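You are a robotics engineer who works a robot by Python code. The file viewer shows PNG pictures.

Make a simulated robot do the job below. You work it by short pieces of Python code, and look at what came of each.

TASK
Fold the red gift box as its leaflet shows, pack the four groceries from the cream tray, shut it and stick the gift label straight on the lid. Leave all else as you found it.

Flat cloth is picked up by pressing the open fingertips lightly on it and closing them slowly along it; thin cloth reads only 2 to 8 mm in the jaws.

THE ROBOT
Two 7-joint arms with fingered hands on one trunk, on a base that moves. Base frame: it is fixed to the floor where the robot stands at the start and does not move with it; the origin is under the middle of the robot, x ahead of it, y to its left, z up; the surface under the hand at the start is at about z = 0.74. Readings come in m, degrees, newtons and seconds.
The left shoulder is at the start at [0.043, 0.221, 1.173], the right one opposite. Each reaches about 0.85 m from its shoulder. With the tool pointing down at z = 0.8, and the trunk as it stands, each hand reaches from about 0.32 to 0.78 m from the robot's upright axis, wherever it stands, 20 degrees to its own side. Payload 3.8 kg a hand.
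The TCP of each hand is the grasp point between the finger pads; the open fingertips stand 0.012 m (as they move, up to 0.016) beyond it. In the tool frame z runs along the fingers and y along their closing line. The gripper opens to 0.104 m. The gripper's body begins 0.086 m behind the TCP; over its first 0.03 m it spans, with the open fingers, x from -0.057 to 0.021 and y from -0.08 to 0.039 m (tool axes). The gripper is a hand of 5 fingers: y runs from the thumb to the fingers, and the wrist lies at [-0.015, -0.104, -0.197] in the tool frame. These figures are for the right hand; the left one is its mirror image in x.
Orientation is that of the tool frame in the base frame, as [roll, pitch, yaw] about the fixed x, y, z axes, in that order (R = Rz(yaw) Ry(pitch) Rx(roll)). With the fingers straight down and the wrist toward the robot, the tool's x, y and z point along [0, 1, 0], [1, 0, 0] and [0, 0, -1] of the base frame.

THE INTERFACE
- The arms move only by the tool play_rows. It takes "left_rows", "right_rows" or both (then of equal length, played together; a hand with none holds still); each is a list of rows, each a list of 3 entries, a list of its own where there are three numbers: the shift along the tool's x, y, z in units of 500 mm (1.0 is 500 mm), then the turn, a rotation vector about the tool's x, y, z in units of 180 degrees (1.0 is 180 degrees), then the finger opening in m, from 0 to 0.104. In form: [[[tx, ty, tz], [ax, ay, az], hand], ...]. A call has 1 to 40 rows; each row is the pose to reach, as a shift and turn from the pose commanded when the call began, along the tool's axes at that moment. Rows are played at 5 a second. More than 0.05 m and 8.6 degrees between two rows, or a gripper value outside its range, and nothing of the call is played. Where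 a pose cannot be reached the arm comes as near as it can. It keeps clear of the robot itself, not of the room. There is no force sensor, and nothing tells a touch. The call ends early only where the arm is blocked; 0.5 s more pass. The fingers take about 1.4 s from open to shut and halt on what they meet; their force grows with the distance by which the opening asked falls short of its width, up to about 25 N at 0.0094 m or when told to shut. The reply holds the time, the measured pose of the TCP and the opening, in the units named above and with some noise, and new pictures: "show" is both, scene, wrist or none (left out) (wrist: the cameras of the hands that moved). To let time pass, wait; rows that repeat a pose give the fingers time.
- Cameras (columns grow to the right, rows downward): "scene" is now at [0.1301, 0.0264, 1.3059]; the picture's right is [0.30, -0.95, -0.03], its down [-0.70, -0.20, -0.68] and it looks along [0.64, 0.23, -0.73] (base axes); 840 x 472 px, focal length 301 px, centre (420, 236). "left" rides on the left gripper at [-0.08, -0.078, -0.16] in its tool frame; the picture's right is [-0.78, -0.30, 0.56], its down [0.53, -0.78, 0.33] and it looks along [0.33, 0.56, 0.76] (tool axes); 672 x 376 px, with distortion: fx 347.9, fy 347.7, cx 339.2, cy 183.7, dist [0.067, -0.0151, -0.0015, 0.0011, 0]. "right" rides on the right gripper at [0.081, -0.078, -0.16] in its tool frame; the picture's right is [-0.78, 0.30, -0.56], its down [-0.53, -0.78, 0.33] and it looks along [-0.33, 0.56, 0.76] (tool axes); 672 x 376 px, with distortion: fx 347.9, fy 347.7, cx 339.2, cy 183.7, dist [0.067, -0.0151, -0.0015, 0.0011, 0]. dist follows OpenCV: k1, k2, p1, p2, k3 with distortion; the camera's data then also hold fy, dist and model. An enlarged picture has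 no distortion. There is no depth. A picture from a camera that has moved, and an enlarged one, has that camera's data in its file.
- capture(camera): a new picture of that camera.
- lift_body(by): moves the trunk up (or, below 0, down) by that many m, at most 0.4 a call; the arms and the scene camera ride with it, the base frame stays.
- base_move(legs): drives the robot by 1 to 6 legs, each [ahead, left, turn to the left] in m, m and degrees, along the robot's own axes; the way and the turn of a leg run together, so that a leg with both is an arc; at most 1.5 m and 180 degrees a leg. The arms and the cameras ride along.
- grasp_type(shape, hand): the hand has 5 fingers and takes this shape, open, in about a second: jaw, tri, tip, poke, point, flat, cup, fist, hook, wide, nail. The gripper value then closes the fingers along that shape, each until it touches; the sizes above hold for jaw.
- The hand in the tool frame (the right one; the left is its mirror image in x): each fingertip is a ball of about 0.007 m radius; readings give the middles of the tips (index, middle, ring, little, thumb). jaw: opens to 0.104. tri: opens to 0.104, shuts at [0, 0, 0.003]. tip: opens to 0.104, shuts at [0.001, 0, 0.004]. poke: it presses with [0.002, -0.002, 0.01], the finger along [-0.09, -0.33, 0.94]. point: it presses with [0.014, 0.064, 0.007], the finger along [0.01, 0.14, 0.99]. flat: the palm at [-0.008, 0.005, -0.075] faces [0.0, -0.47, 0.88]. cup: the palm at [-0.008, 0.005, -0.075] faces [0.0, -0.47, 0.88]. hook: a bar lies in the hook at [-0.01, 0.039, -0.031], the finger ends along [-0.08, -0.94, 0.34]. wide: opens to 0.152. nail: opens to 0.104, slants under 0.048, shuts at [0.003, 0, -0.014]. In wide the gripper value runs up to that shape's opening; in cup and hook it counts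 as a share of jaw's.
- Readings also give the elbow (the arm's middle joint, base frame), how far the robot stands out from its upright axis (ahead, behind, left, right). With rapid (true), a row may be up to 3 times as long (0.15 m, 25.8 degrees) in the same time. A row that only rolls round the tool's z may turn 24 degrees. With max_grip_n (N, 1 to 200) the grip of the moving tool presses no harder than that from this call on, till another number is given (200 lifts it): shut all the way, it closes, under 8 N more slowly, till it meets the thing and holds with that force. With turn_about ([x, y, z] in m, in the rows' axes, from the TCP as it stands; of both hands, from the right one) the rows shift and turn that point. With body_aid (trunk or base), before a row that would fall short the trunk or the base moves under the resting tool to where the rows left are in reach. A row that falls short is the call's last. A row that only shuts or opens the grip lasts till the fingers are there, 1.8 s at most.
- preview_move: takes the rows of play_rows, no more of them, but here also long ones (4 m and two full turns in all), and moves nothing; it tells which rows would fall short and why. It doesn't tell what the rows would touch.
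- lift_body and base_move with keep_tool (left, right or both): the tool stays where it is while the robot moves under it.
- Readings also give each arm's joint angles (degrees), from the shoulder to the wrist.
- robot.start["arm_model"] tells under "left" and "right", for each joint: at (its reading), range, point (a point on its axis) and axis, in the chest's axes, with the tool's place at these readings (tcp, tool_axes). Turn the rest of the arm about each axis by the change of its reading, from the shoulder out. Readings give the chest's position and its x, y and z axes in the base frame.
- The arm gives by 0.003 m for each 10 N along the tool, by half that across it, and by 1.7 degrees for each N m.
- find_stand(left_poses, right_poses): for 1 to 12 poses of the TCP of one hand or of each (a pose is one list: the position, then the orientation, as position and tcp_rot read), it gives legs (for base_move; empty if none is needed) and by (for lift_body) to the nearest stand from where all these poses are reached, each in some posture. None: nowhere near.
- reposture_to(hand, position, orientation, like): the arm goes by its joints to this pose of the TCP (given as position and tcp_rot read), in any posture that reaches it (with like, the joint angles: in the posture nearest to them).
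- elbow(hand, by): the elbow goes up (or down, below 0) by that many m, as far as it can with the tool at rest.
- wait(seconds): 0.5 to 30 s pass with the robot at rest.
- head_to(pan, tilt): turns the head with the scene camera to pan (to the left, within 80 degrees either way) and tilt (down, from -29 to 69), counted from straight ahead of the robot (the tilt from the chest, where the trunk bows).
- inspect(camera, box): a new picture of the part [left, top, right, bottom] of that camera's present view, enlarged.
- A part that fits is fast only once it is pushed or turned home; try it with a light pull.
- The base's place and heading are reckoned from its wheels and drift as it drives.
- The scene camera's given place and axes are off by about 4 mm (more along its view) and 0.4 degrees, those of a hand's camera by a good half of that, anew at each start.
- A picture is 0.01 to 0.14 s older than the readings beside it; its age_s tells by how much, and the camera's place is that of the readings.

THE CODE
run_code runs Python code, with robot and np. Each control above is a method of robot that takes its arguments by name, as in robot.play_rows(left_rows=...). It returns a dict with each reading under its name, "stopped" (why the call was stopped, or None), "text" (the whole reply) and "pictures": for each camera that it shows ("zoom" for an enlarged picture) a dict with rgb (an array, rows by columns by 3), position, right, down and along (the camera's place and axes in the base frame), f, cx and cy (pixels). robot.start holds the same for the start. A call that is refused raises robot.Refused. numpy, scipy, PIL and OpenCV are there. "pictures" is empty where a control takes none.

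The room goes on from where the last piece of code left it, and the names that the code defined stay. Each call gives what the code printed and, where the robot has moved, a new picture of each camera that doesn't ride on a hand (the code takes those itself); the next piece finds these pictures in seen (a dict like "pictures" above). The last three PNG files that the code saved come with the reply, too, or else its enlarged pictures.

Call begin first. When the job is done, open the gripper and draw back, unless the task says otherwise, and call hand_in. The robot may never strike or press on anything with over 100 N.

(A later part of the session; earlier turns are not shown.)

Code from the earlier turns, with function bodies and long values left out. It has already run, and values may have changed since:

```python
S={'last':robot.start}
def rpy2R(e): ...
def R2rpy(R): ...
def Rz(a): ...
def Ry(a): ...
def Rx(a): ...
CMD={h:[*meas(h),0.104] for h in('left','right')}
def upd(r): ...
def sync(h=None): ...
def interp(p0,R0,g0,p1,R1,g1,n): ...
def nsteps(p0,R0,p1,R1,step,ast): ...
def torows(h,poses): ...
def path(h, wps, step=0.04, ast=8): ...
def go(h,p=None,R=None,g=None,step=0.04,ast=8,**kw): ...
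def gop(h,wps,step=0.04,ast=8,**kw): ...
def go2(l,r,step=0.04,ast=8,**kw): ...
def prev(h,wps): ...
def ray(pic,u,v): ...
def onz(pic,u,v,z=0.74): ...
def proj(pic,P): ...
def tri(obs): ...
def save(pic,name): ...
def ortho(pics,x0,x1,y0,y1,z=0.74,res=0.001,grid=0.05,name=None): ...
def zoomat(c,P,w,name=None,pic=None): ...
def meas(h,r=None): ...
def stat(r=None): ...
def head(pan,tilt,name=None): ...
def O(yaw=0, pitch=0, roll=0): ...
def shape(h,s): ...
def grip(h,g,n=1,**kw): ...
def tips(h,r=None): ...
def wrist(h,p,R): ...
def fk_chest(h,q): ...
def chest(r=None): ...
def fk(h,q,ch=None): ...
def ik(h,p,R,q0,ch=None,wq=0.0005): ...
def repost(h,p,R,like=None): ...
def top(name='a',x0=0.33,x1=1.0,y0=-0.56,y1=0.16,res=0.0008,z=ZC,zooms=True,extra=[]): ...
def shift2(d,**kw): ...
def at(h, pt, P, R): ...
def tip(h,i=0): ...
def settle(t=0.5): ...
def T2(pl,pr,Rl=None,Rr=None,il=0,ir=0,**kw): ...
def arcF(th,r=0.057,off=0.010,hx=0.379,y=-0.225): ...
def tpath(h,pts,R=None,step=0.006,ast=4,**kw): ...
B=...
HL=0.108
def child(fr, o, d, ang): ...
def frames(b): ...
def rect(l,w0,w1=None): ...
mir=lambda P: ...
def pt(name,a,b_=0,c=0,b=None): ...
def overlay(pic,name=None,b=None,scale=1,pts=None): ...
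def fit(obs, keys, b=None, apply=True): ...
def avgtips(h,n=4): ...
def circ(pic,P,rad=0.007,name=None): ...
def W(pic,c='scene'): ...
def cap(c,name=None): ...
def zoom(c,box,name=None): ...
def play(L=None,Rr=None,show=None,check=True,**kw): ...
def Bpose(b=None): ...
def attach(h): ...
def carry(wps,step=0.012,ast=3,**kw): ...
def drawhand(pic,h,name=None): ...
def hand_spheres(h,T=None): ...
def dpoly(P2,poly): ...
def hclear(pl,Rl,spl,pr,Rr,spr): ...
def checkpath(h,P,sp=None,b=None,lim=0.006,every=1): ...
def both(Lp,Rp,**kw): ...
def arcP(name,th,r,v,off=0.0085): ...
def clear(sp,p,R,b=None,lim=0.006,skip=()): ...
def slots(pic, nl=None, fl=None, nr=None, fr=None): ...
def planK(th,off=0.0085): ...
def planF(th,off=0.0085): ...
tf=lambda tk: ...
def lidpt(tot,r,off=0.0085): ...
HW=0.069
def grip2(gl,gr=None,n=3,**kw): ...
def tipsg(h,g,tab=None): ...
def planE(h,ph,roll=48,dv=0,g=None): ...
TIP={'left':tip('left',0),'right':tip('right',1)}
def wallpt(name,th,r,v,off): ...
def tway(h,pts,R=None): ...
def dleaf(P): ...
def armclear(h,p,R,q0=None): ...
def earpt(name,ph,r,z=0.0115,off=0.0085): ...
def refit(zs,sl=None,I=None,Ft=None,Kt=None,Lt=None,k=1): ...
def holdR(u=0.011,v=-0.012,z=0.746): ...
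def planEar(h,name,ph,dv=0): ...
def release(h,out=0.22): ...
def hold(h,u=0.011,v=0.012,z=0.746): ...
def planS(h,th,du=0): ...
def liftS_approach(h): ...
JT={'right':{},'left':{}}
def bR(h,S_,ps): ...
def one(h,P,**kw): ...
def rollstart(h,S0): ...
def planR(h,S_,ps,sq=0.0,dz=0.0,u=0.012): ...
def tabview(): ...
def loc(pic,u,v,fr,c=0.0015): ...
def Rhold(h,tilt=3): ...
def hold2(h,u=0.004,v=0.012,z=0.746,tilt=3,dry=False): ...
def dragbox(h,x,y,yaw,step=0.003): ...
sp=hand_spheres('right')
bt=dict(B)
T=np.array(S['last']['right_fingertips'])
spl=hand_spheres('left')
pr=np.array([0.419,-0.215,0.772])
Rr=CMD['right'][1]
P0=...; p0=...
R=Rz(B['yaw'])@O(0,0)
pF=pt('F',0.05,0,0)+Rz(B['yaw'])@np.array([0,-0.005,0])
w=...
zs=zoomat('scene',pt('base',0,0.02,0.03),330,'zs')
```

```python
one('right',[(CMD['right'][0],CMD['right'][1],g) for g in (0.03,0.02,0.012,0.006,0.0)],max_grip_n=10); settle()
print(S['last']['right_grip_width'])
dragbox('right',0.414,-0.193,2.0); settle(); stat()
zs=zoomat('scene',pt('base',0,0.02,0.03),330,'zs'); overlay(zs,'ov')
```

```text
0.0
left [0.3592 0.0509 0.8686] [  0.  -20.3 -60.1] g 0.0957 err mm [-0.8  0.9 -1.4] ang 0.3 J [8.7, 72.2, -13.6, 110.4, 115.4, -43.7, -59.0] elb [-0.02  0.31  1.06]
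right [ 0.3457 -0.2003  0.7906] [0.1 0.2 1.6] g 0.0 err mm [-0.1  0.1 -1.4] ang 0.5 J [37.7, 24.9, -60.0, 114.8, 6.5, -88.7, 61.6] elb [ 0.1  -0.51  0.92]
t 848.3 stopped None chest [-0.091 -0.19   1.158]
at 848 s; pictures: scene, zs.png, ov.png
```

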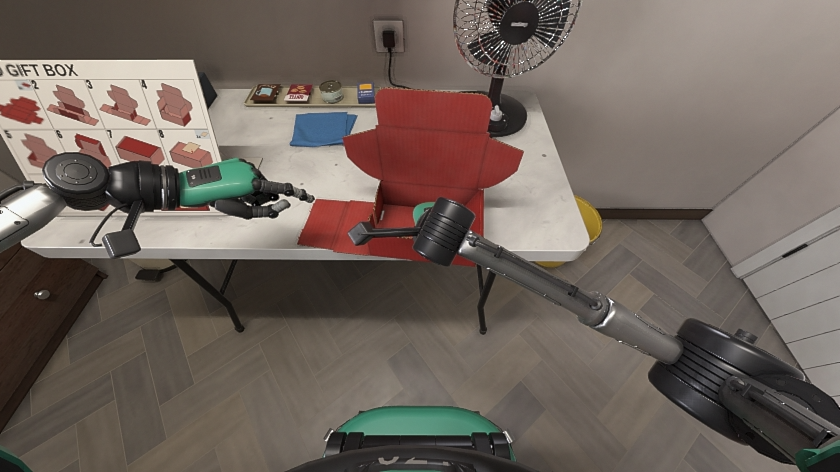

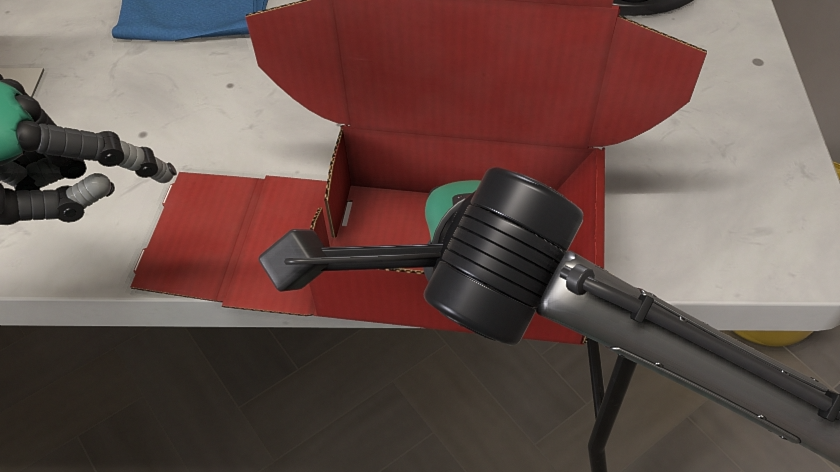

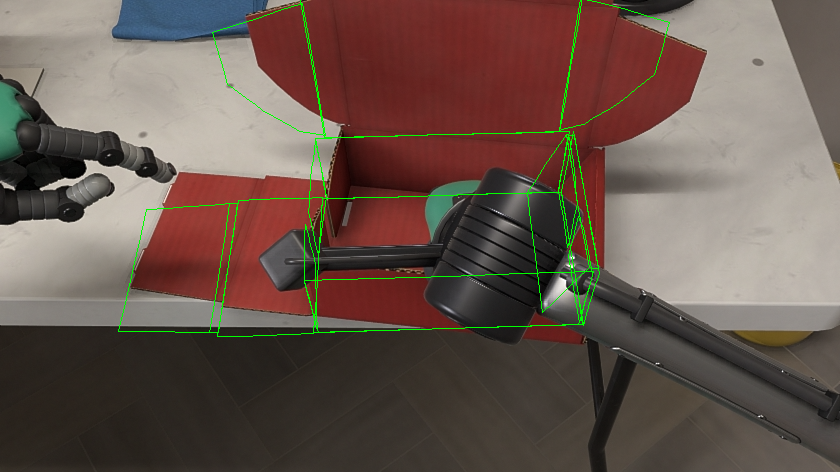

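```python
fit([(zs,132,288,'IL',0.073,0.064),(zs,222,306,'SL',0.076,0.07),(zs,266,176,'SL',0.076,-0.07),(zs,585,343,'base',-HW,-HL),(zs,347,214,'base',0.036,0.1016)],['x','y','yaw'])
dragbox('right',0.416,-0.193,3.0); settle(); stat()
zs=zoomat('scene',pt('base',0,0.02,0.03),330,'zs'); overlay(zs,'ov')
```

```text
{'x': 0.4138, 'y': -0.2025, 'yaw': -7.003} resid mm [1.1 1.3 0.5 1.9 0.5]
left [0.3592 0.0508 0.8686] [  0.  -20.3 -60.1] g 0.0957 err mm [-0.8  0.8 -1.4] ang 0.3 J [8.7, 72.2, -13.6, 110.4, 115.4, -43.7, -59.0] elb [-0.02  0.31  1.06]
right [ 0.3491 -0.2035  0.7912] [ 0.   0.  11.7] g 0.0 err mm [ 0.4 -0.8 -0.8] ang 0.3 J [38.6, 28.8, -59.3, 115.7, 12.5, -81.5, 53.0] elb [ 0.1  -0.53  0.93]
t 850.6 stopped None chest [-0.091 -0.19   1.158]
at 851 s; pictures: scene, zs.png, ov.png
```

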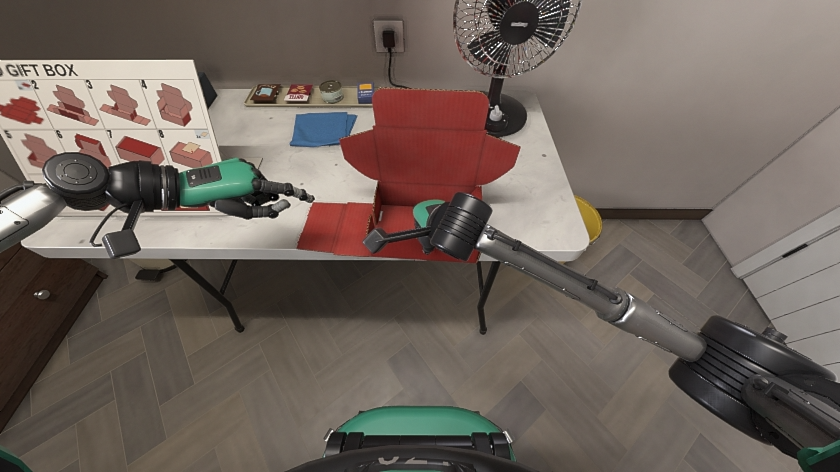

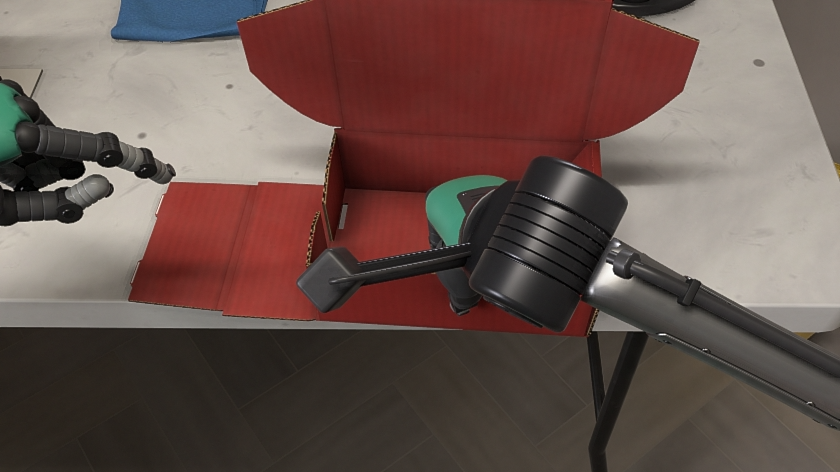

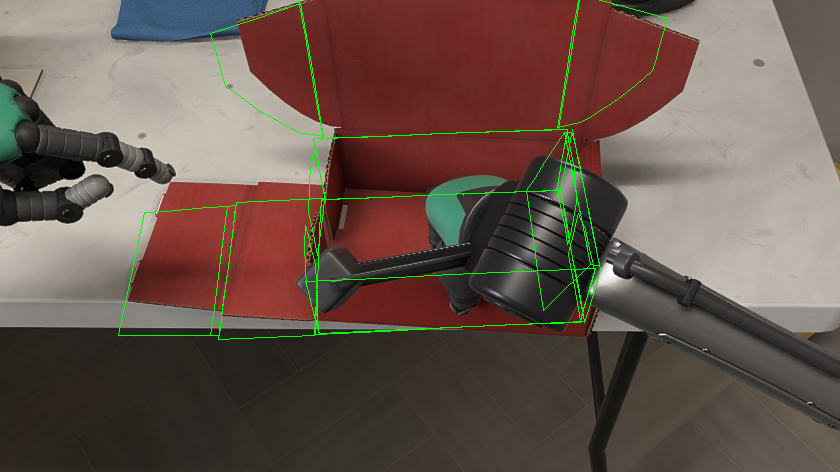

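```python
fit([(zs,129,301,'IL',0.073,0.064),(zs,222,315,'SL',0.076,0.07),(zs,258,182,'SL',0.076,-0.07),(zs,587,337,'base',-HW,-HL),(zs,343,217,'base',0.036,0.1016)],['x','y','yaw'])
p,R,g=CMD['right']
go('right',p+[-0.003,0.008,0],Rz(10)@R,step=0.003,ast=1.5); settle(); stat()
zs=zoomat('scene',pt('base',0,0.02,0.03),330,'zs'); overlay(zs,'ov')
```

```text
{'x': 0.416, 'y': -0.2012, 'yaw': -4.2374} resid mm [0.8 0.9 1.  1.3 0.2]
left [0.3593 0.0508 0.8686] [  0.  -20.3 -60.1] g 0.0957 err mm [-0.7  0.8 -1.4] ang 0.3 J [8.7, 72.2, -13.6, 110.4, 115.4, -43.7, -59.0] elb [-0.02  0.31  1.06]
right [ 0.3453 -0.1963  0.7892] [-0.1 -0.2 21.9] g 0.0 err mm [-0.4 -1.6 -2.8] ang 0.2 J [39.7, 30.9, -59.8, 115.8, 18.1, -75.6, 44.6] elb [ 0.1  -0.54  0.94]
t 852.9 stopped None chest [-0.091 -0.19   1.158]
at 853 s; pictures: scene, zs.png, ov.png
```

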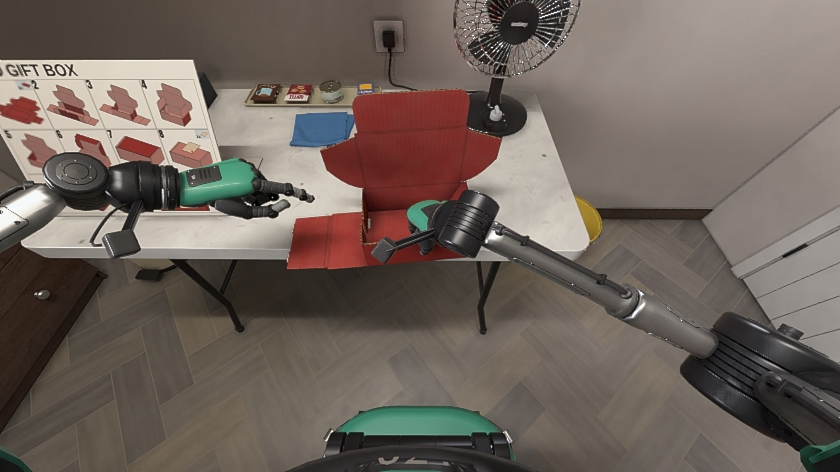

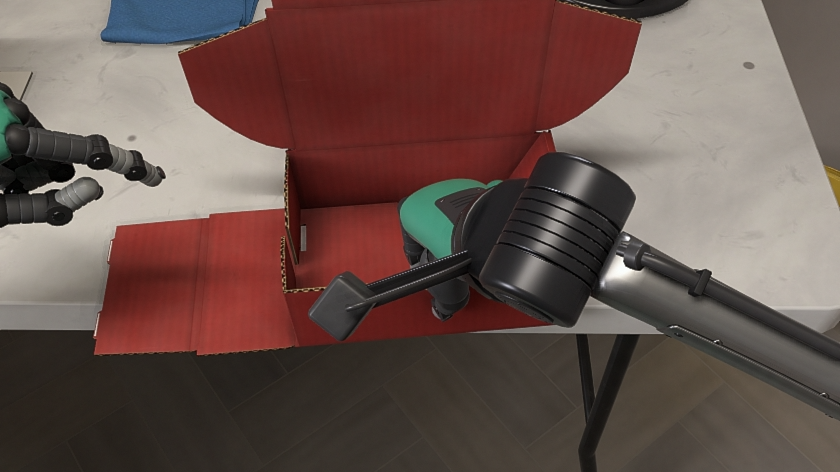

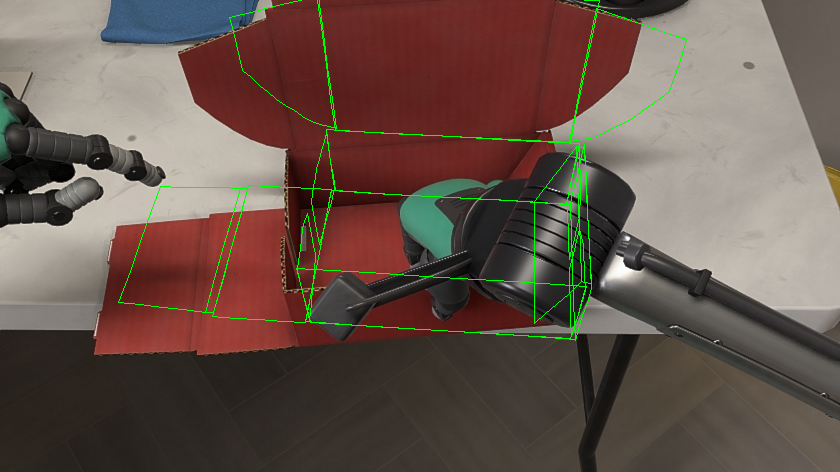

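```python
p,R,g=CMD['right']
go('right',p+[0.006,-0.003,0],R,step=0.003); settle()
p,R,g=CMD['right']
one('right',[(p,R,g) for g in (0.006,0.012,0.02,0.03,0.045)],max_grip_n=200); settle()
go('right',p+[0,0,0.065],step=0.015)
gop('right',[(np.array([0.37,-0.29,0.86]),O(60,0)),(np.array([0.39,-0.36,0.86]),O(92,0),0.055)],step=0.03); settle()
zs=zoomat('scene',pt('base',0,0.03,0.03),330,'zs'); overlay(zs,'ov'); stat()
```

```text
left [0.3594 0.0508 0.8686] [  0.  -20.4 -60.1] g 0.0957 err mm [-0.6  0.8 -1.4] ang 0.4 J [8.6, 72.3, -13.5, 110.5, 115.5, -43.7, -59.0] elb [-0.02  0.31  1.05]
right [ 0.3898 -0.3612  0.8577] [-0.   0.3 92. ] g 0.0535 err mm [-0.2 -1.2 -2.3] ang 0.3 J [53.1, 47.6, -45.1, 92.9, 93.6, -80.6, -60.6] elb [ 0.12 -0.61  1.02]
t 861.8 stopped None chest [-0.089 -0.189  1.158]
at 862 s; pictures: scene, zs.png, ov.png
```

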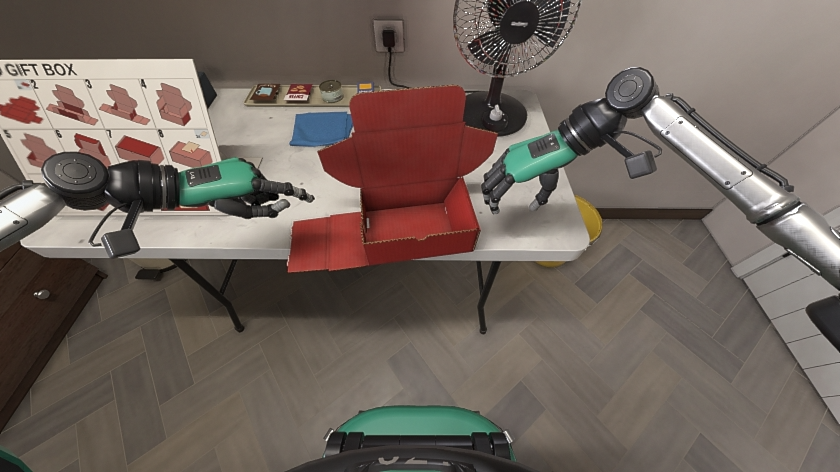

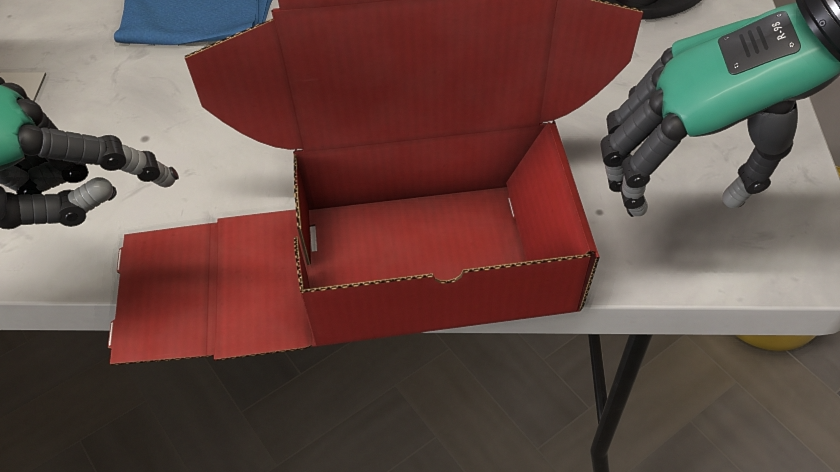

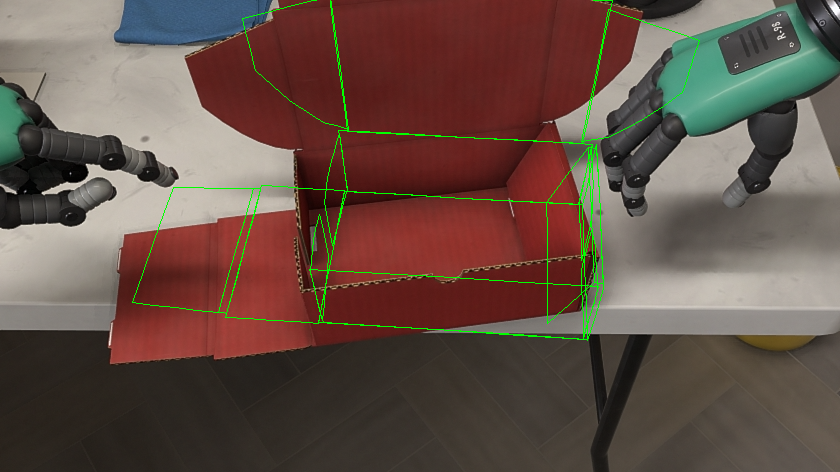

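```python
fit([(zs,110,363,'IL',0.073,0.064),(zs,124,234,'IL',0.073,-0.064),(zs,215,358,'SL',0.076,0.07),(zs,218,219,'SL',0.076,-0.07),(zs,582,310,'base',-HW,-HL),(zs,314,239,'base',0.036,0.1016)],['x','y','yaw'])
fit([(zs,303,290,'F',0.075,-0.1045),(zs,590,255,'F',0.075,0.1045)],['F'])
fit([(zs,303,149,'K',0.075,0.097),(zs,543,123,'K',0.075,-0.097)],['K'])
overlay(zs,'ov')
hold2('right',dry=True)
for th in (-18,0,20,45,70,91):
    b=dict(B); b['SL']=max(th,0); p,R=planS('left',th); print(th,np.round(p,3),clear(spl,p,R,b,lim=0.006))
```

```text
{'x': 0.4188, 'y': -0.1821, 'yaw': 8.3789} resid mm [1.6 1.4 0.2 0.7 3.1 0.6]
{'F': 91.6879} resid mm [0.6 1.9]
{'K': 89.2098} resid mm [1.2 4.4]
right 17 [ 0.425 -0.193  0.746] ['base:thumbTip -8', 'table:indexTip -6']
-18 [ 0.307 -0.005  0.661] []
0 [0.307 0.    0.679] ['SL:index -2', 'PL:index 4']
20 [0.309 0.004 0.702] ['SL:index -0', 'PL:index 4']
45 [0.317 0.001 0.731] ['SL:indexTip -0', 'PL:index 5']
70 [ 0.335 -0.007  0.755] ['SL:indexTip 0']
91 [ 0.355 -0.021  0.767] ['FL:indexTip -0', 'SL:indexTip 0']
at 862 s; pictures: ov.png
```

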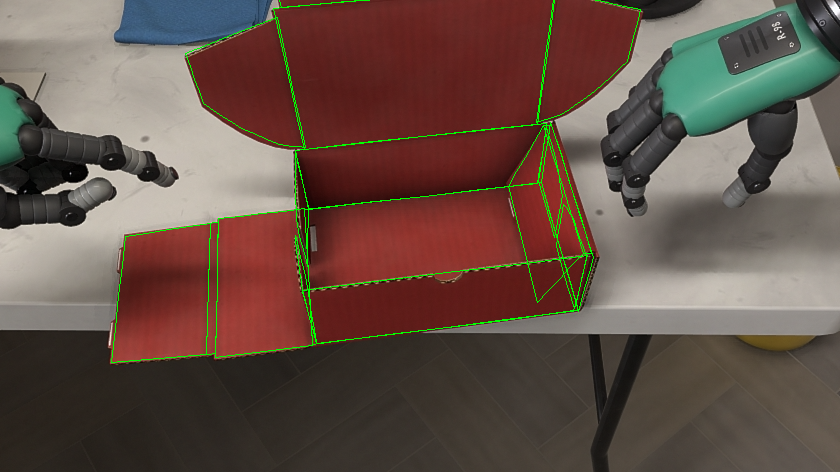

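```python
B['K']=88.5
hold2('right',u=0.008); settle()
h='left'
p0,R0=planS(h,-18); t0=p0+R0@TIP[h]; print(t0)
w=tway(h,[(np.array([0.31,t0[1]+0.06,0.82]),Rz(B['yaw'])@O(-40,45)),(np.array([0.285,t0[1]+0.03,0.76]),R0),np.array([0.295,t0[1]+0.01,0.712])])
P=path(h,w+[(p0,R0)],0.02,5); checkpath(h,P,lim=0.008)
print(prev(h,P) if False else '')
print(robot.preview_move(left_rows=torows(h,P))['text'])
```

```text
right 17 [ 0.428 -0.193  0.746] ['base:thumbTip -8', 'table:indexTip -6']
[ 0.3355 -0.0283  0.7148]

every row is in reach
left fingertips at the last pose, as now bent (base frame): [[0.332, 0.057, 0.713], [0.248, 0.084, 0.683], [0.243, 0.099, 0.684], [0.239, 0.112, 0.686], [0.292, 0.054, 0.7]]
at 868 s; pictures: scene
```

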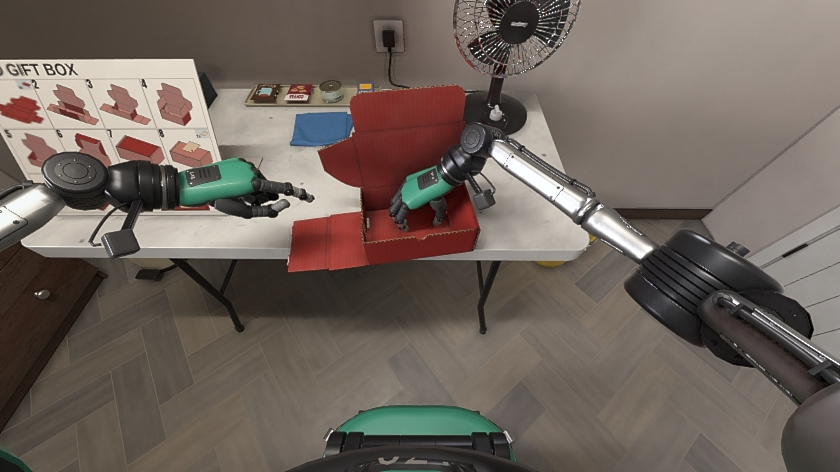

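```python
gop(h,w,step=0.025,ast=6); settle(); sync(h); TIP[h]=tip(h); gop(h,[planS(h,-18,0.004)],step=0.008)
gop(h,[planS(h,th,0.004) for th in np.arange(-14,51,4)],step=0.008,ast=4); settle(); stat()
B['SL']=50
zs=zoomat('scene',pt('base',0,0.05,0.03),330,'zs'); overlay(zs,'ov')
```

```text
left [0.3243 0.0018 0.7335] [ -0.3 -48.4 -39.8] g 0.0957 err mm [ 0.6  0.7 -2.9] ang 0.2 J [-18.4, 28.9, -1.1, 100.8, 133.1, -35.1, -113.0] elb [-0.14  0.17  0.91]
right [ 0.4269 -0.1901  0.7557] [-2.8 -0.6 98.3] g 0.051 err mm [-1.6  2.7  9.7] ang 0.6 J [57.3, 18.5, -57.7, 67.0, 82.0, -69.1, -67.9] elb [ 0.18 -0.48  0.98]
t 878.9 stopped None chest [-0.091 -0.189  1.158]
at 879 s; pictures: scene, zs.png, ov.png
```

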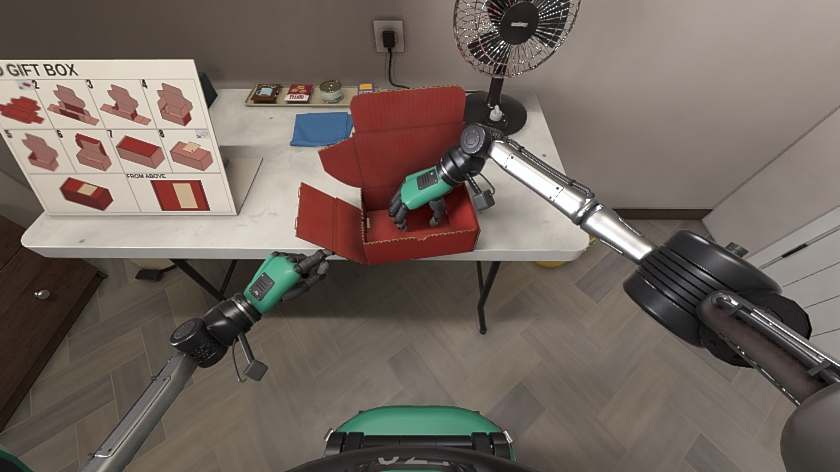

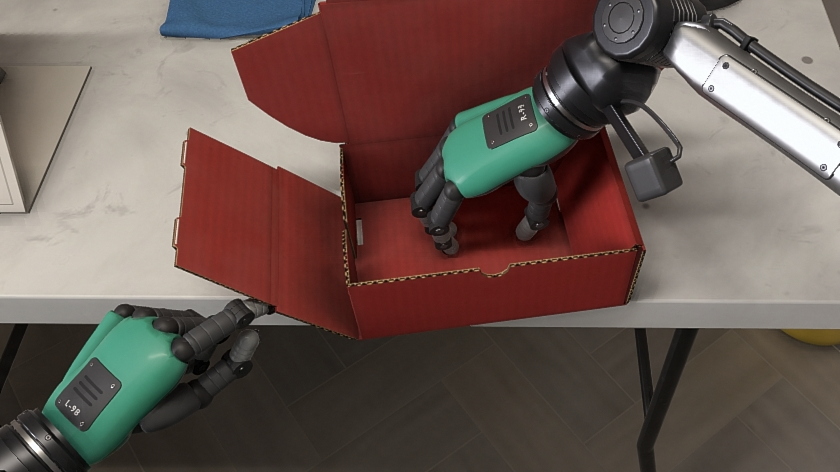

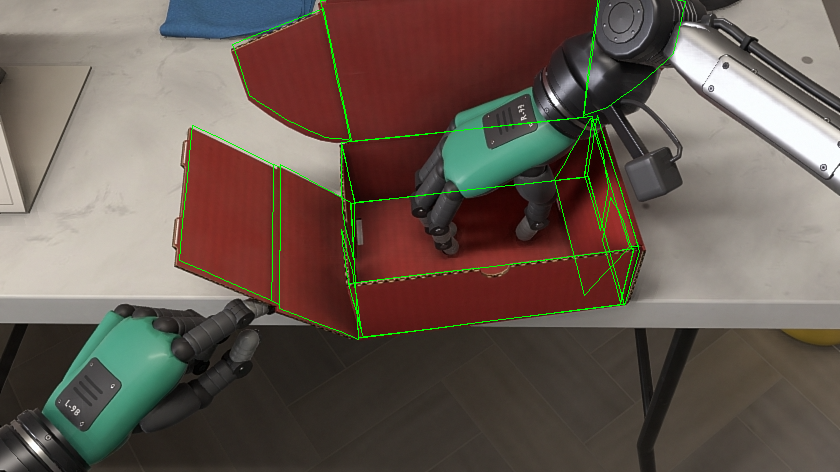

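```python
gop(h,[planS(h,th,0.004) for th in np.arange(54,93,3)],step=0.008,ast=4); settle(); stat()
B['SL']=90; B['FL']=90; B['KL']=90
zs=zoomat('scene',pt('base',0,0.05,0.05),330,'zs'); overlay(zs,'ov')
```

```text
left [ 0.3586 -0.0182  0.7665] [ -0.1 -35.2 -61.5] g 0.0959 err mm [-0.2  0.9 -0.8] ang 0.2 J [6.3, 49.7, -20.5, 97.5, 122.4, -41.2, -87.4] elb [-0.03  0.25  0.95]
right [ 0.4268 -0.1902  0.7557] [-2.8 -0.6 98.3] g 0.051 err mm [-1.6  2.6  9.7] ang 0.6 J [57.3, 18.5, -57.7, 67.0, 82.0, -69.1, -68.0] elb [ 0.18 -0.48  0.98]
t 882.3 stopped None chest [-0.091 -0.189  1.158]
at 882 s; pictures: scene, zs.png, ov.png
```

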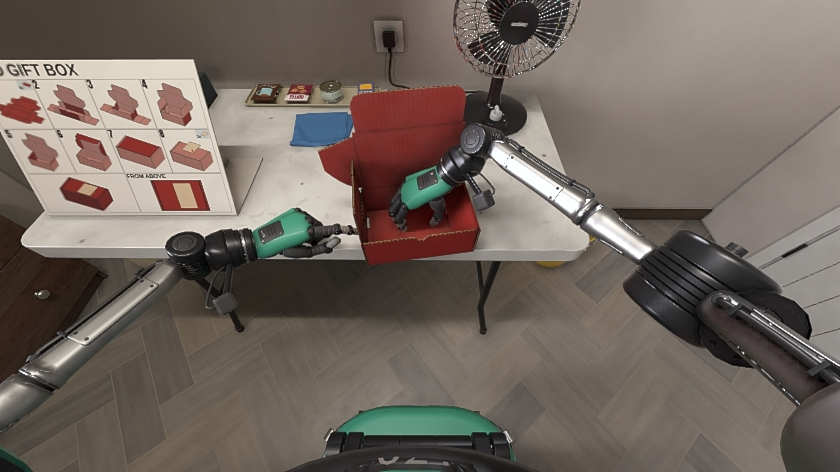

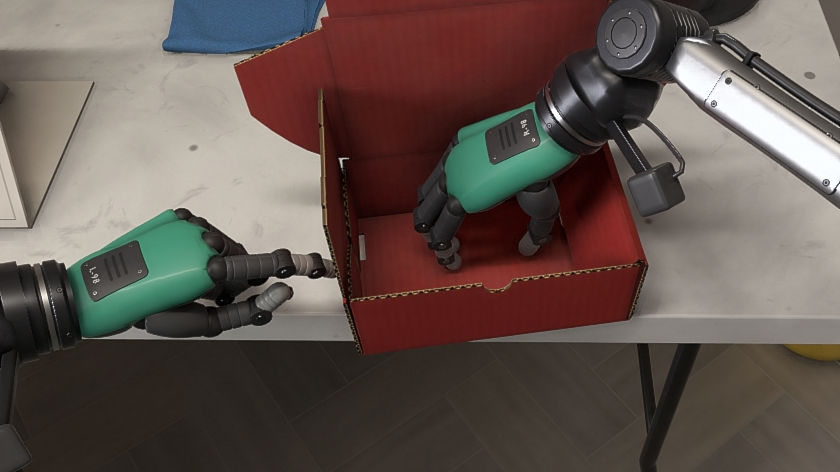

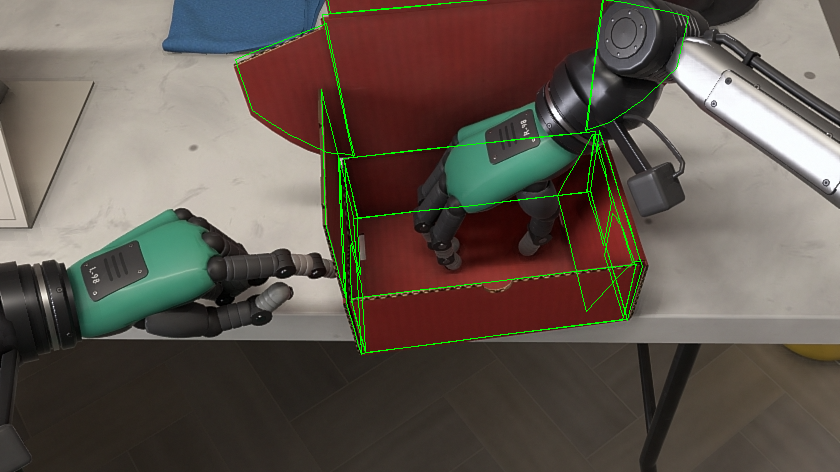

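```python
settle(30); settle(10)
gop('left',[planS('left',th,0.004) for th in (85,75,65,55)],step=0.008,ast=4)
p,R,g=CMD['left']; go('left',p+[-0.03,0.05,0.0],step=0.02)
release('right'); settle()
zs=zoomat('scene',pt('base',0,0.05,0.05),330,'zs'); overlay(zs,'ov'); stat()
shape('right','point'); TIP['right']=tip('right'); spr=hand_spheres('right')
```

```text
left [0.2976 0.0494 0.7397] [ -0.4 -46.6 -43.3] g 0.0 err mm [ 1.2 -0.2 -1.8] ang 0.4 J [-23.5, 35.0, 5.3, 100.5, 137.1, -42.7, -112.0] elb [-0.15  0.2   0.93]
right [ 0.42   -0.4042  0.8588] [-2.7 -0.1 98.2] g 0.0553 err mm [-1.2 -0.   1.8] ang 0.2 J [56.6, 46.0, -43.9, 81.5, 96.0, -86.3, -75.7] elb [ 0.13 -0.61  1.02]
t 930.2 stopped None chest [-0.089 -0.189  1.156]
point 0.0 [[0.0143, 0.064, -0.0017], [-0.0085, -0.0072, -0.0566], [-0.025, -0.0098, -0.0598], [-0.0382, -0.0108, -0.0609], [0.0179, 0.0341, -0.0276]]
at 932 s; pictures: scene, zs.png, ov.png
```

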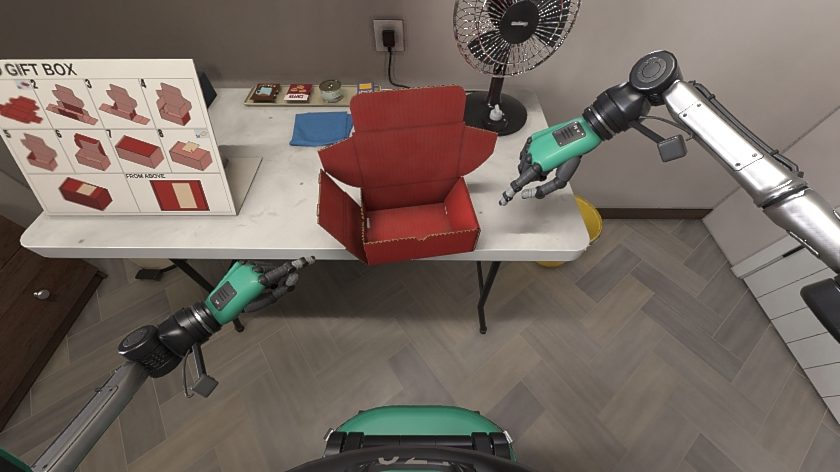

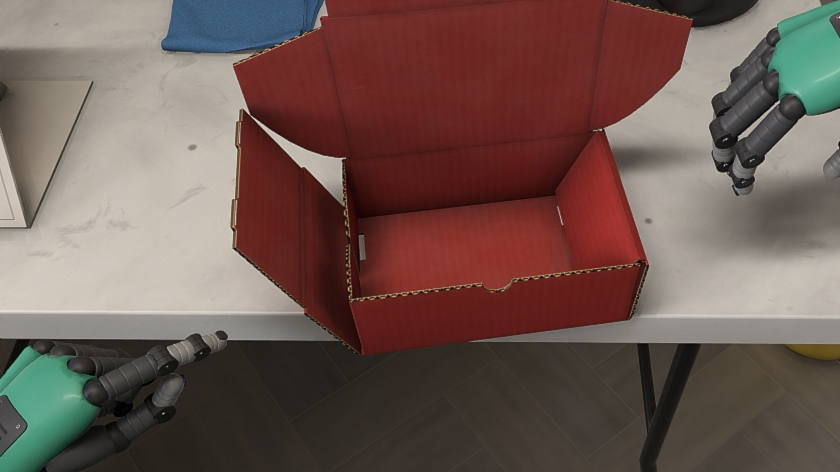

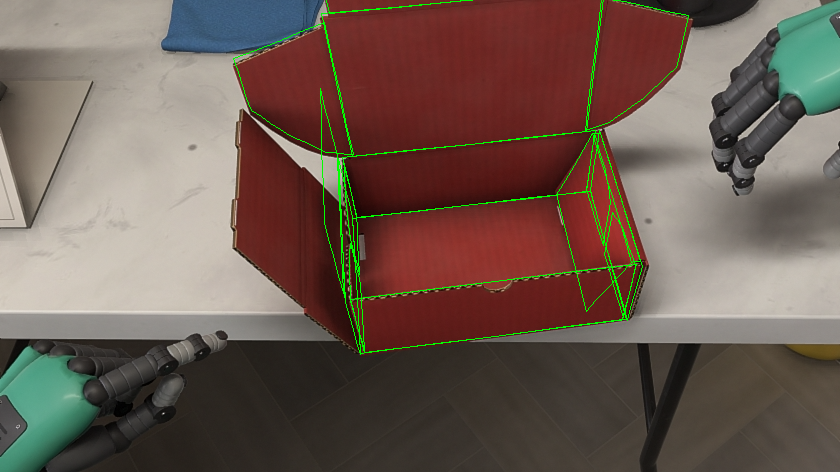

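```python
fit([(zs,236,248,'IL',0.073,0.064),(zs,245,112,'IL',0.073,-0.064)],['SL'])
print(CMD['left'][2],CMD['right'][2],S['last']['left_fingertips'])
spl=hand_spheres('left'); TIP['left']=tip('left')
Rl=O(-30,50); Rr_=O(30,50)
def pushF(b,off=0.0085,vl=0.075,vr=-0.075,z=0.022):
    return (at('left',TIP['left'],pt('base',-HW-off,vl,z,b=b),Rl),Rl),(at('right',TIP['right'],pt('base',-HW-off,vr,z,b=b),Rr_),Rr_)
l,r=pushF(B,0.03)
wl=[(l[0]+[-0.01,0.02,0],Rl),l]; wr=[(np.array([0.33,-0.38,0.86]),O(60,25)),(r[0]+[-0.02,-0.03,0.03],Rr_),r]
checkpath('left',path('left',wl,0.01),spl); checkpath('right',path('right',wr,0.01),spr)
bt=dict(B); bt.update(x=0.452,y=-0.188,yaw=0)
l2,r2=pushF(bt); print(clear(spl,*l2,bt),clear(spr,*r2,bt),hclear(*l2,spl,*r2,spr))
print(robot.preview_move(right_rows=torows('right',path('right',wr)))['text'])
```

```text
{'SL': 68.2831} resid mm [0.7 3.9]
0.0 0.0 [[-0.0142, 0.0629, -0.0001], [0.0095, -0.0068, -0.0571], [0.0251, -0.0102, -0.0623], [0.037, -0.0106, -0.068], [-0.0186, 0.0313, -0.0277]]
['F:indexTip 1'] ['F:indexTip 1'] (136, 'index', 'index')
every row is in reach
right fingertips at the last pose, as now bent (base frame): [[0.389, -0.181, 0.764], [0.342, -0.259, 0.745], [0.35, -0.274, 0.746], [0.357, -0.285, 0.746], [0.358, -0.206, 0.758]]
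at 932 s; pictures: scene
```

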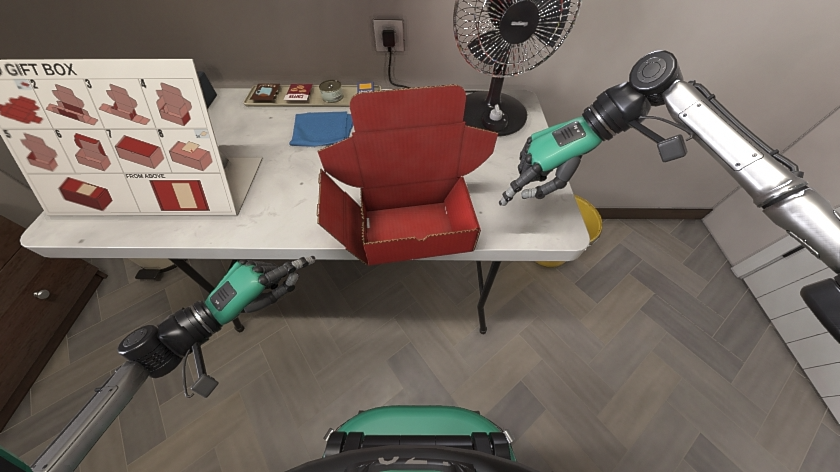

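```python
gop('left',wl,step=0.025); gop('right',wr,step=0.03); settle(); sync()
go2(*pushF(B,0.012),step=0.008); go2(l2,r2,step=0.004); settle()
B.update(x=0.452,y=-0.186,yaw=0)
go2(*pushF(B,0.04),step=0.01); settle()
zs=zoomat('scene',pt('base',0,0.05,0.05),330,'zs'); overlay(zs,'ov'); stat()
```

```text
left [ 0.3145 -0.0779  0.7153] [ -0.6 -50.  -29.2] g 0.0 err mm [-0.6  0.6 -0.5] ang 0.5 J [-22.2, 11.9, -6.4, 103.5, 131.0, -24.8, -127.1] elb [-0.17  0.09  0.89]
right [ 0.3161 -0.2939  0.7139] [  0.  -49.9  30. ] g 0.096 err mm [ 0.5 -0.6  0. ] ang 0.1 J [-21.7, 11.3, -6.9, 103.3, 130.0, -24.5, -127.1] elb [-0.17 -0.46  0.89]
t 944.1 stopped None chest [-0.09  -0.19   1.158]
at 944 s; pictures: scene, zs.png, ov.png
```

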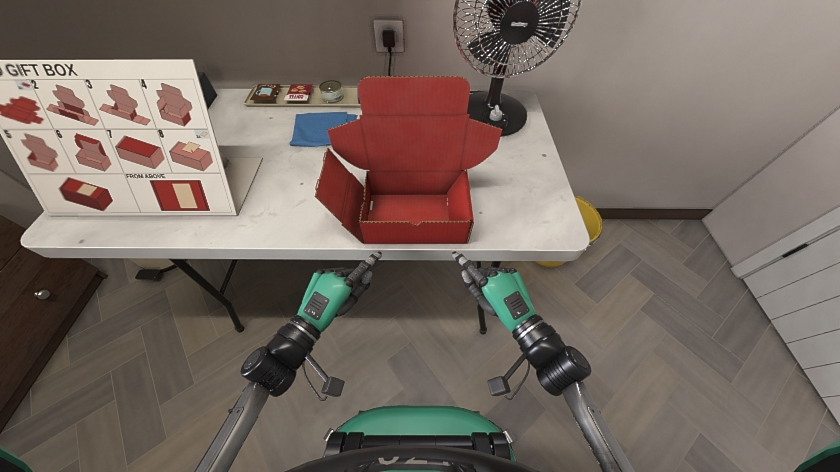

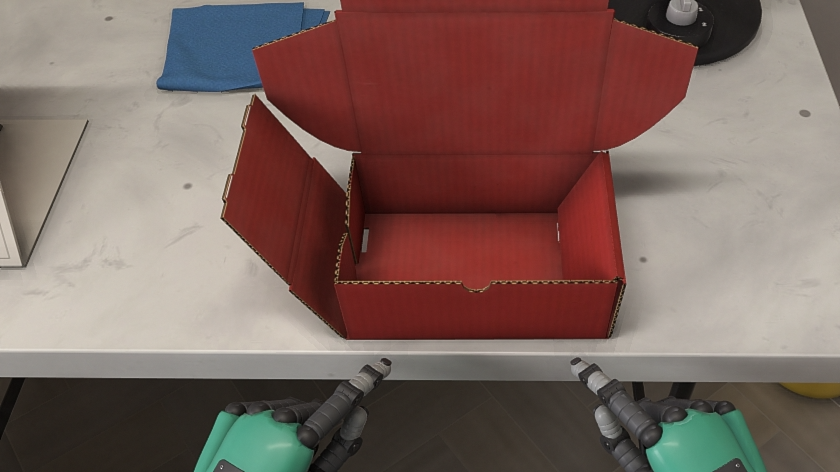

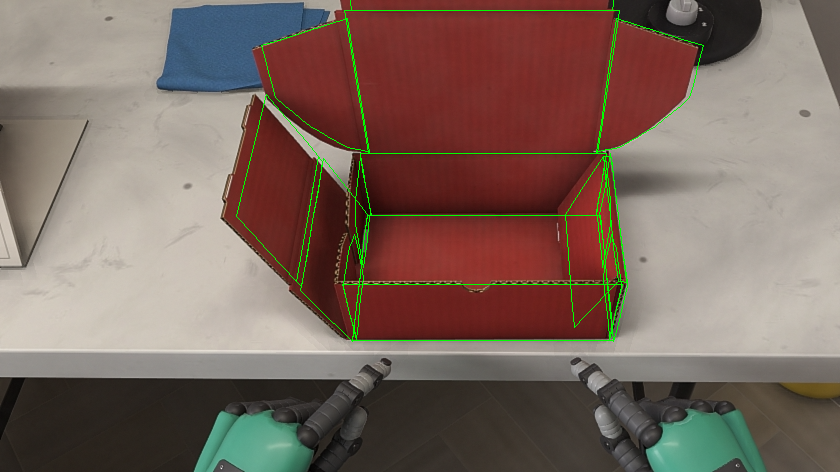

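```python
fit([(zs,347,338,'base',-HW,HL),(zs,610,338,'base',-HW,-HL),(zs,365,240,'base',0.036,0.1016),(zs,362,152,'K',0.075,0.097),(zs,595,152,'K',0.075,-0.097)],['x','y','yaw'])
fit([(zs,223,218,'IL',0.073,0.064),(zs,255,95,'IL',0.073,-0.064)],['SL'])
fit([(zs,559,212,'IR',0.073,0.064)],['IR'])
overlay(zs,'ov')
go2((np.array([0.30,0.02,0.80]),O(-50,35)),(np.array([0.30,-0.39,0.80]),O(50,35)),step=0.03)
go2((np.array([0.38,0.08,0.85]),O(-85,20)),(np.array([0.40,-0.39,0.86]),O(88,0)),step=0.03)
shape('left','jaw'); shape('right','jaw'); grip('right',0.04); settle(); sync(); spr=hand_spheres('right')
for v in (0.025,0.03,0.035):
  for pit in (0,5):
    p=pt('base',0.004,-v,0); p[2]=0.746; R=Rz(B['yaw'])@Ry(-3)@O(90,pit)
    out=[]
    for ps in (60,75,90,105,120,135):
        out+=[(ps,c) for c in clear(spr,p,R,bR('left',90,ps),lim=0.012) if c.startswith('IL')]
    print(v,pit,clear(spr,p,R,lim=0.004,skip=('base','table')),out)
```

```text
{'x': 0.4543, 'y': -0.1818, 'yaw': 0.0455} resid mm [0.5 1.3 1.5 1.7 2.3]
{'SL': 65.921} resid mm [0.4 1. ]
{'IR': 77.9661} resid mm [1.5]
jaw 0.0914 [[-0.0059, 0.0578, 0.003], [0.0111, 0.0505, 0.005], [0.0285, 0.0532, 0.0019], [0.0448, 0.0474, -0.0138], [-0.0016, -0.0523, 0.004]]
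jaw 0.0929 [[0.006, 0.0574, 0.0028], [-0.0111, 0.0498, 0.0035], [-0.0282, 0.0551, 0.0022], [-0.0442, 0.0455, -0.0136], [0.0007, -0.0554, 0.0032]]
0.025 0 ['IR:thumb 4'] [(90, 'IL:middle 12'), (105, 'IL:middle 7'), (120, 'IL:ring 11')]
0.025 5 ['IR:thumb 1'] [(105, 'IL:ring 11')]
0.03 0 ['IR:thumb -1'] []
0.03 5 ['IR:thumb -4'] []
0.035 0 ['IR:thumb -5'] []
0.035 5 ['IR:thumb -8'] []
at 952 s; pictures: scene, ov.png
```

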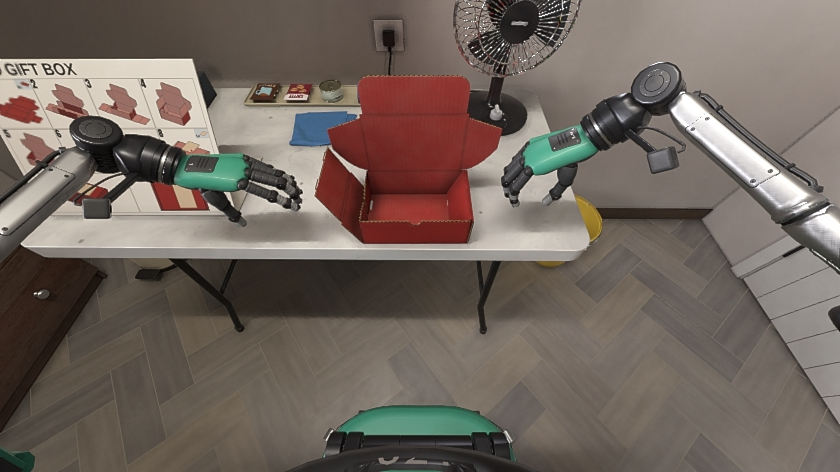

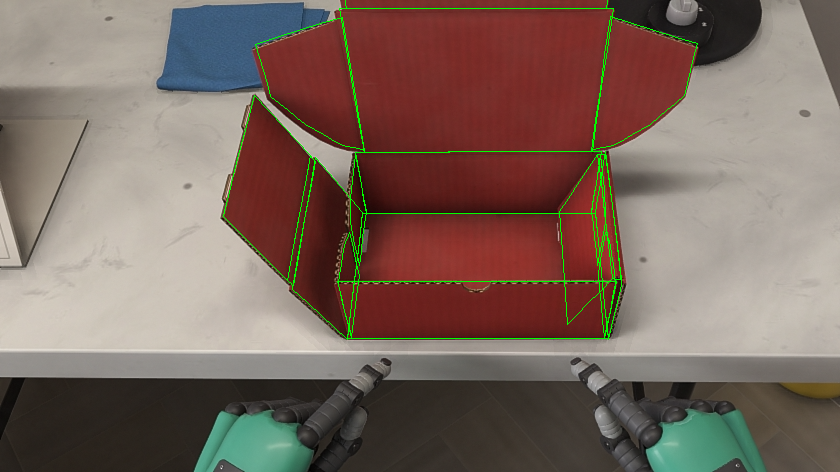

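```python
zz=zoomat('scene',pt('base',0,0.09,0.06),170,'zz'); overlay(zz,'ov')
l0=cap('left','l0')
```

```text
at 955 s; pictures: zz.png, ov.png, l0.png
```

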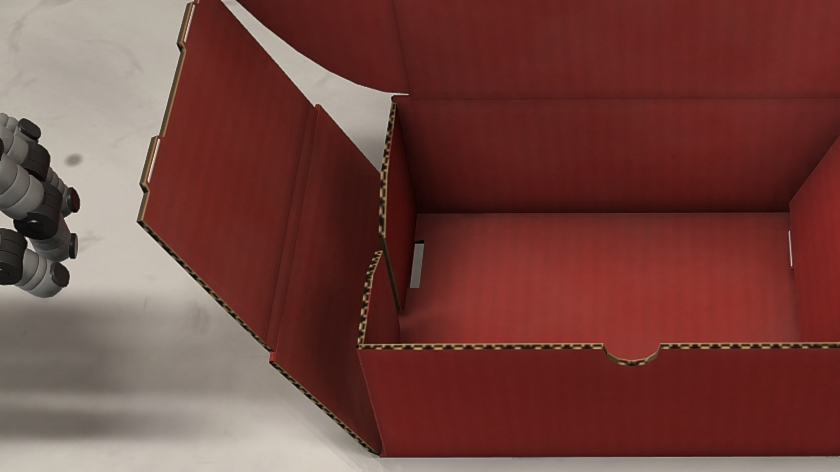

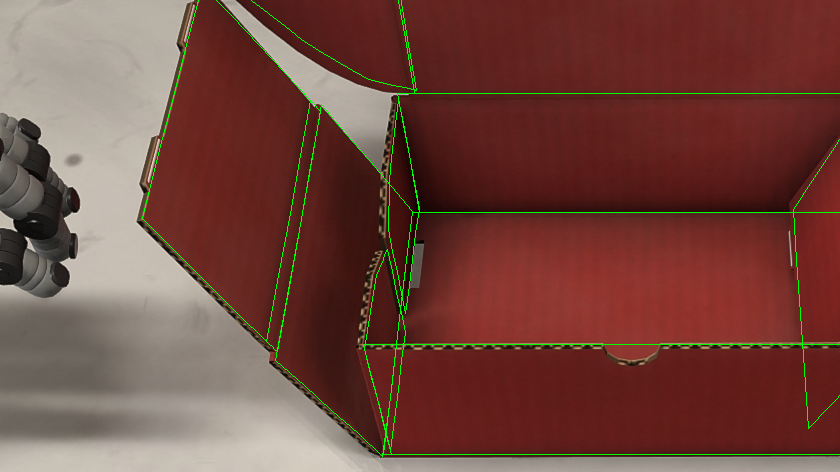

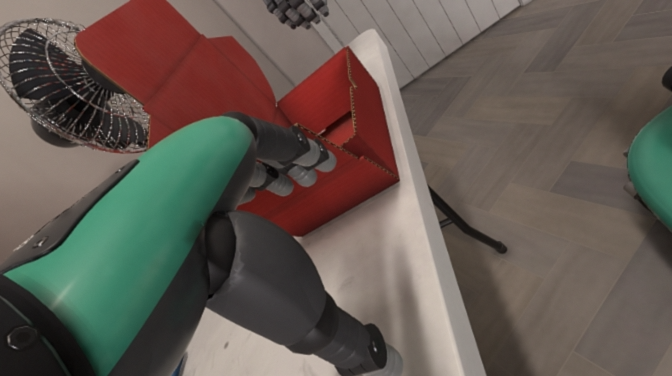

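```python
B.update(F=91,K=89.5)
hold2('right',u=0.004,v=0.028); settle()
pr,Rr=meas('right'); spr=hand_spheres('right')
for ps in (30,60,75,90,105,120,135):
    p,R,g=planR('left',90,ps); sl=hand_spheres('left',tipsg('left',g,JT)); print(ps,np.round(p,3),round(g,3),hclear(p,R,sl,pr,Rr,spr),clear(sl,p,R,bR('left',90,ps),lim=0.004))
```

```text
right 18 [ 0.458 -0.21   0.746] ['base:thumbTip -8', 'IR:thumb 1', 'table:indexTip -6']
30 [ 0.455 -0.039  0.872] 0.1 (78, 'middle', 'middle') ['IL:middleTip -0']
60 [ 0.455 -0.064  0.856] 0.1 (47, 'middle', 'middle') ['IL:middleTip 0']
75 [ 0.455 -0.076  0.846] 0.093 (33, 'middle', 'middle') ['IL:middleTip 0']
90 [ 0.455 -0.091  0.834] 0.074 (22, 'middle', 'middle') ['IL:indexTip -0']
105 [ 0.455 -0.1    0.82 ] 0.054 (14, 'middle', 'middle') ['SL:thumbTip 0', 'PL:thumbTip 1', 'IL:indexTip -1']
120 [ 0.455 -0.098  0.806] 0.05 (12, 'middle', 'middle') ['SL:thumbTip 0', 'IL:indexTip -1']
135 [ 0.455 -0.094  0.793] 0.043 (14, 'middle', 'middle') ['SL:thumbTip 1', 'IL:indexTip -1']
at 964 s; pictures: scene
```

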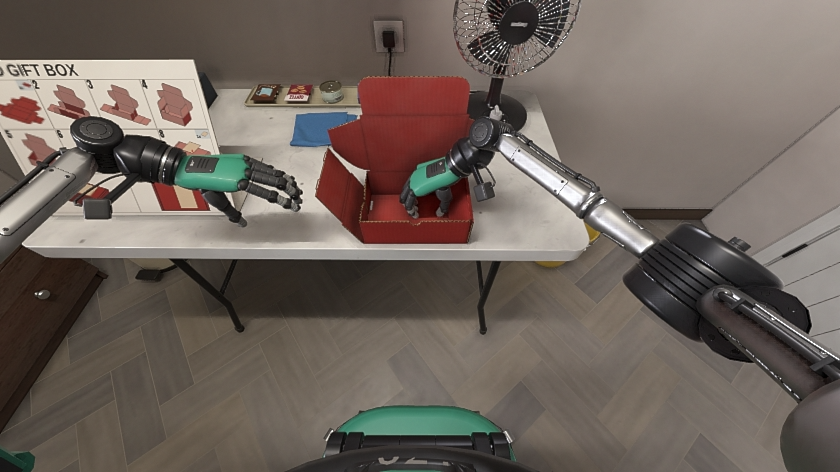

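```python
grip('left',0.1); rollstart('left',66); settle(); stat()
B.update(SL=90,PL=45,IL=45)
zs=zoomat('scene',pt('base',0,0.05,0.05),300,'zs'); overlay(zs,'ov'); r0=cap('right','r0')
```

```text
left [ 0.4549 -0.0905  0.8318] [  0.2  -2.7 -89.9] g 0.0745 err mm [ 0.3  0.3 -1.8] ang 0.2 J [61.2, 30.8, -51.5, 72.4, 90.2, -76.1, -63.6] elb [0.17 0.16 1.01]
right [ 0.4596 -0.2064  0.7549] [-3.1 -0.3 89.9] g 0.0376 err mm [1.2 3.4 8.9] ang 0.6 J [58.4, 18.1, -56.2, 62.9, 80.2, -66.0, -64.0] elb [ 0.18 -0.48  0.98]
t 977.6 stopped None chest [-0.091 -0.189  1.158]
at 978 s; pictures: scene, zs.png, ov.png, r0.png
```

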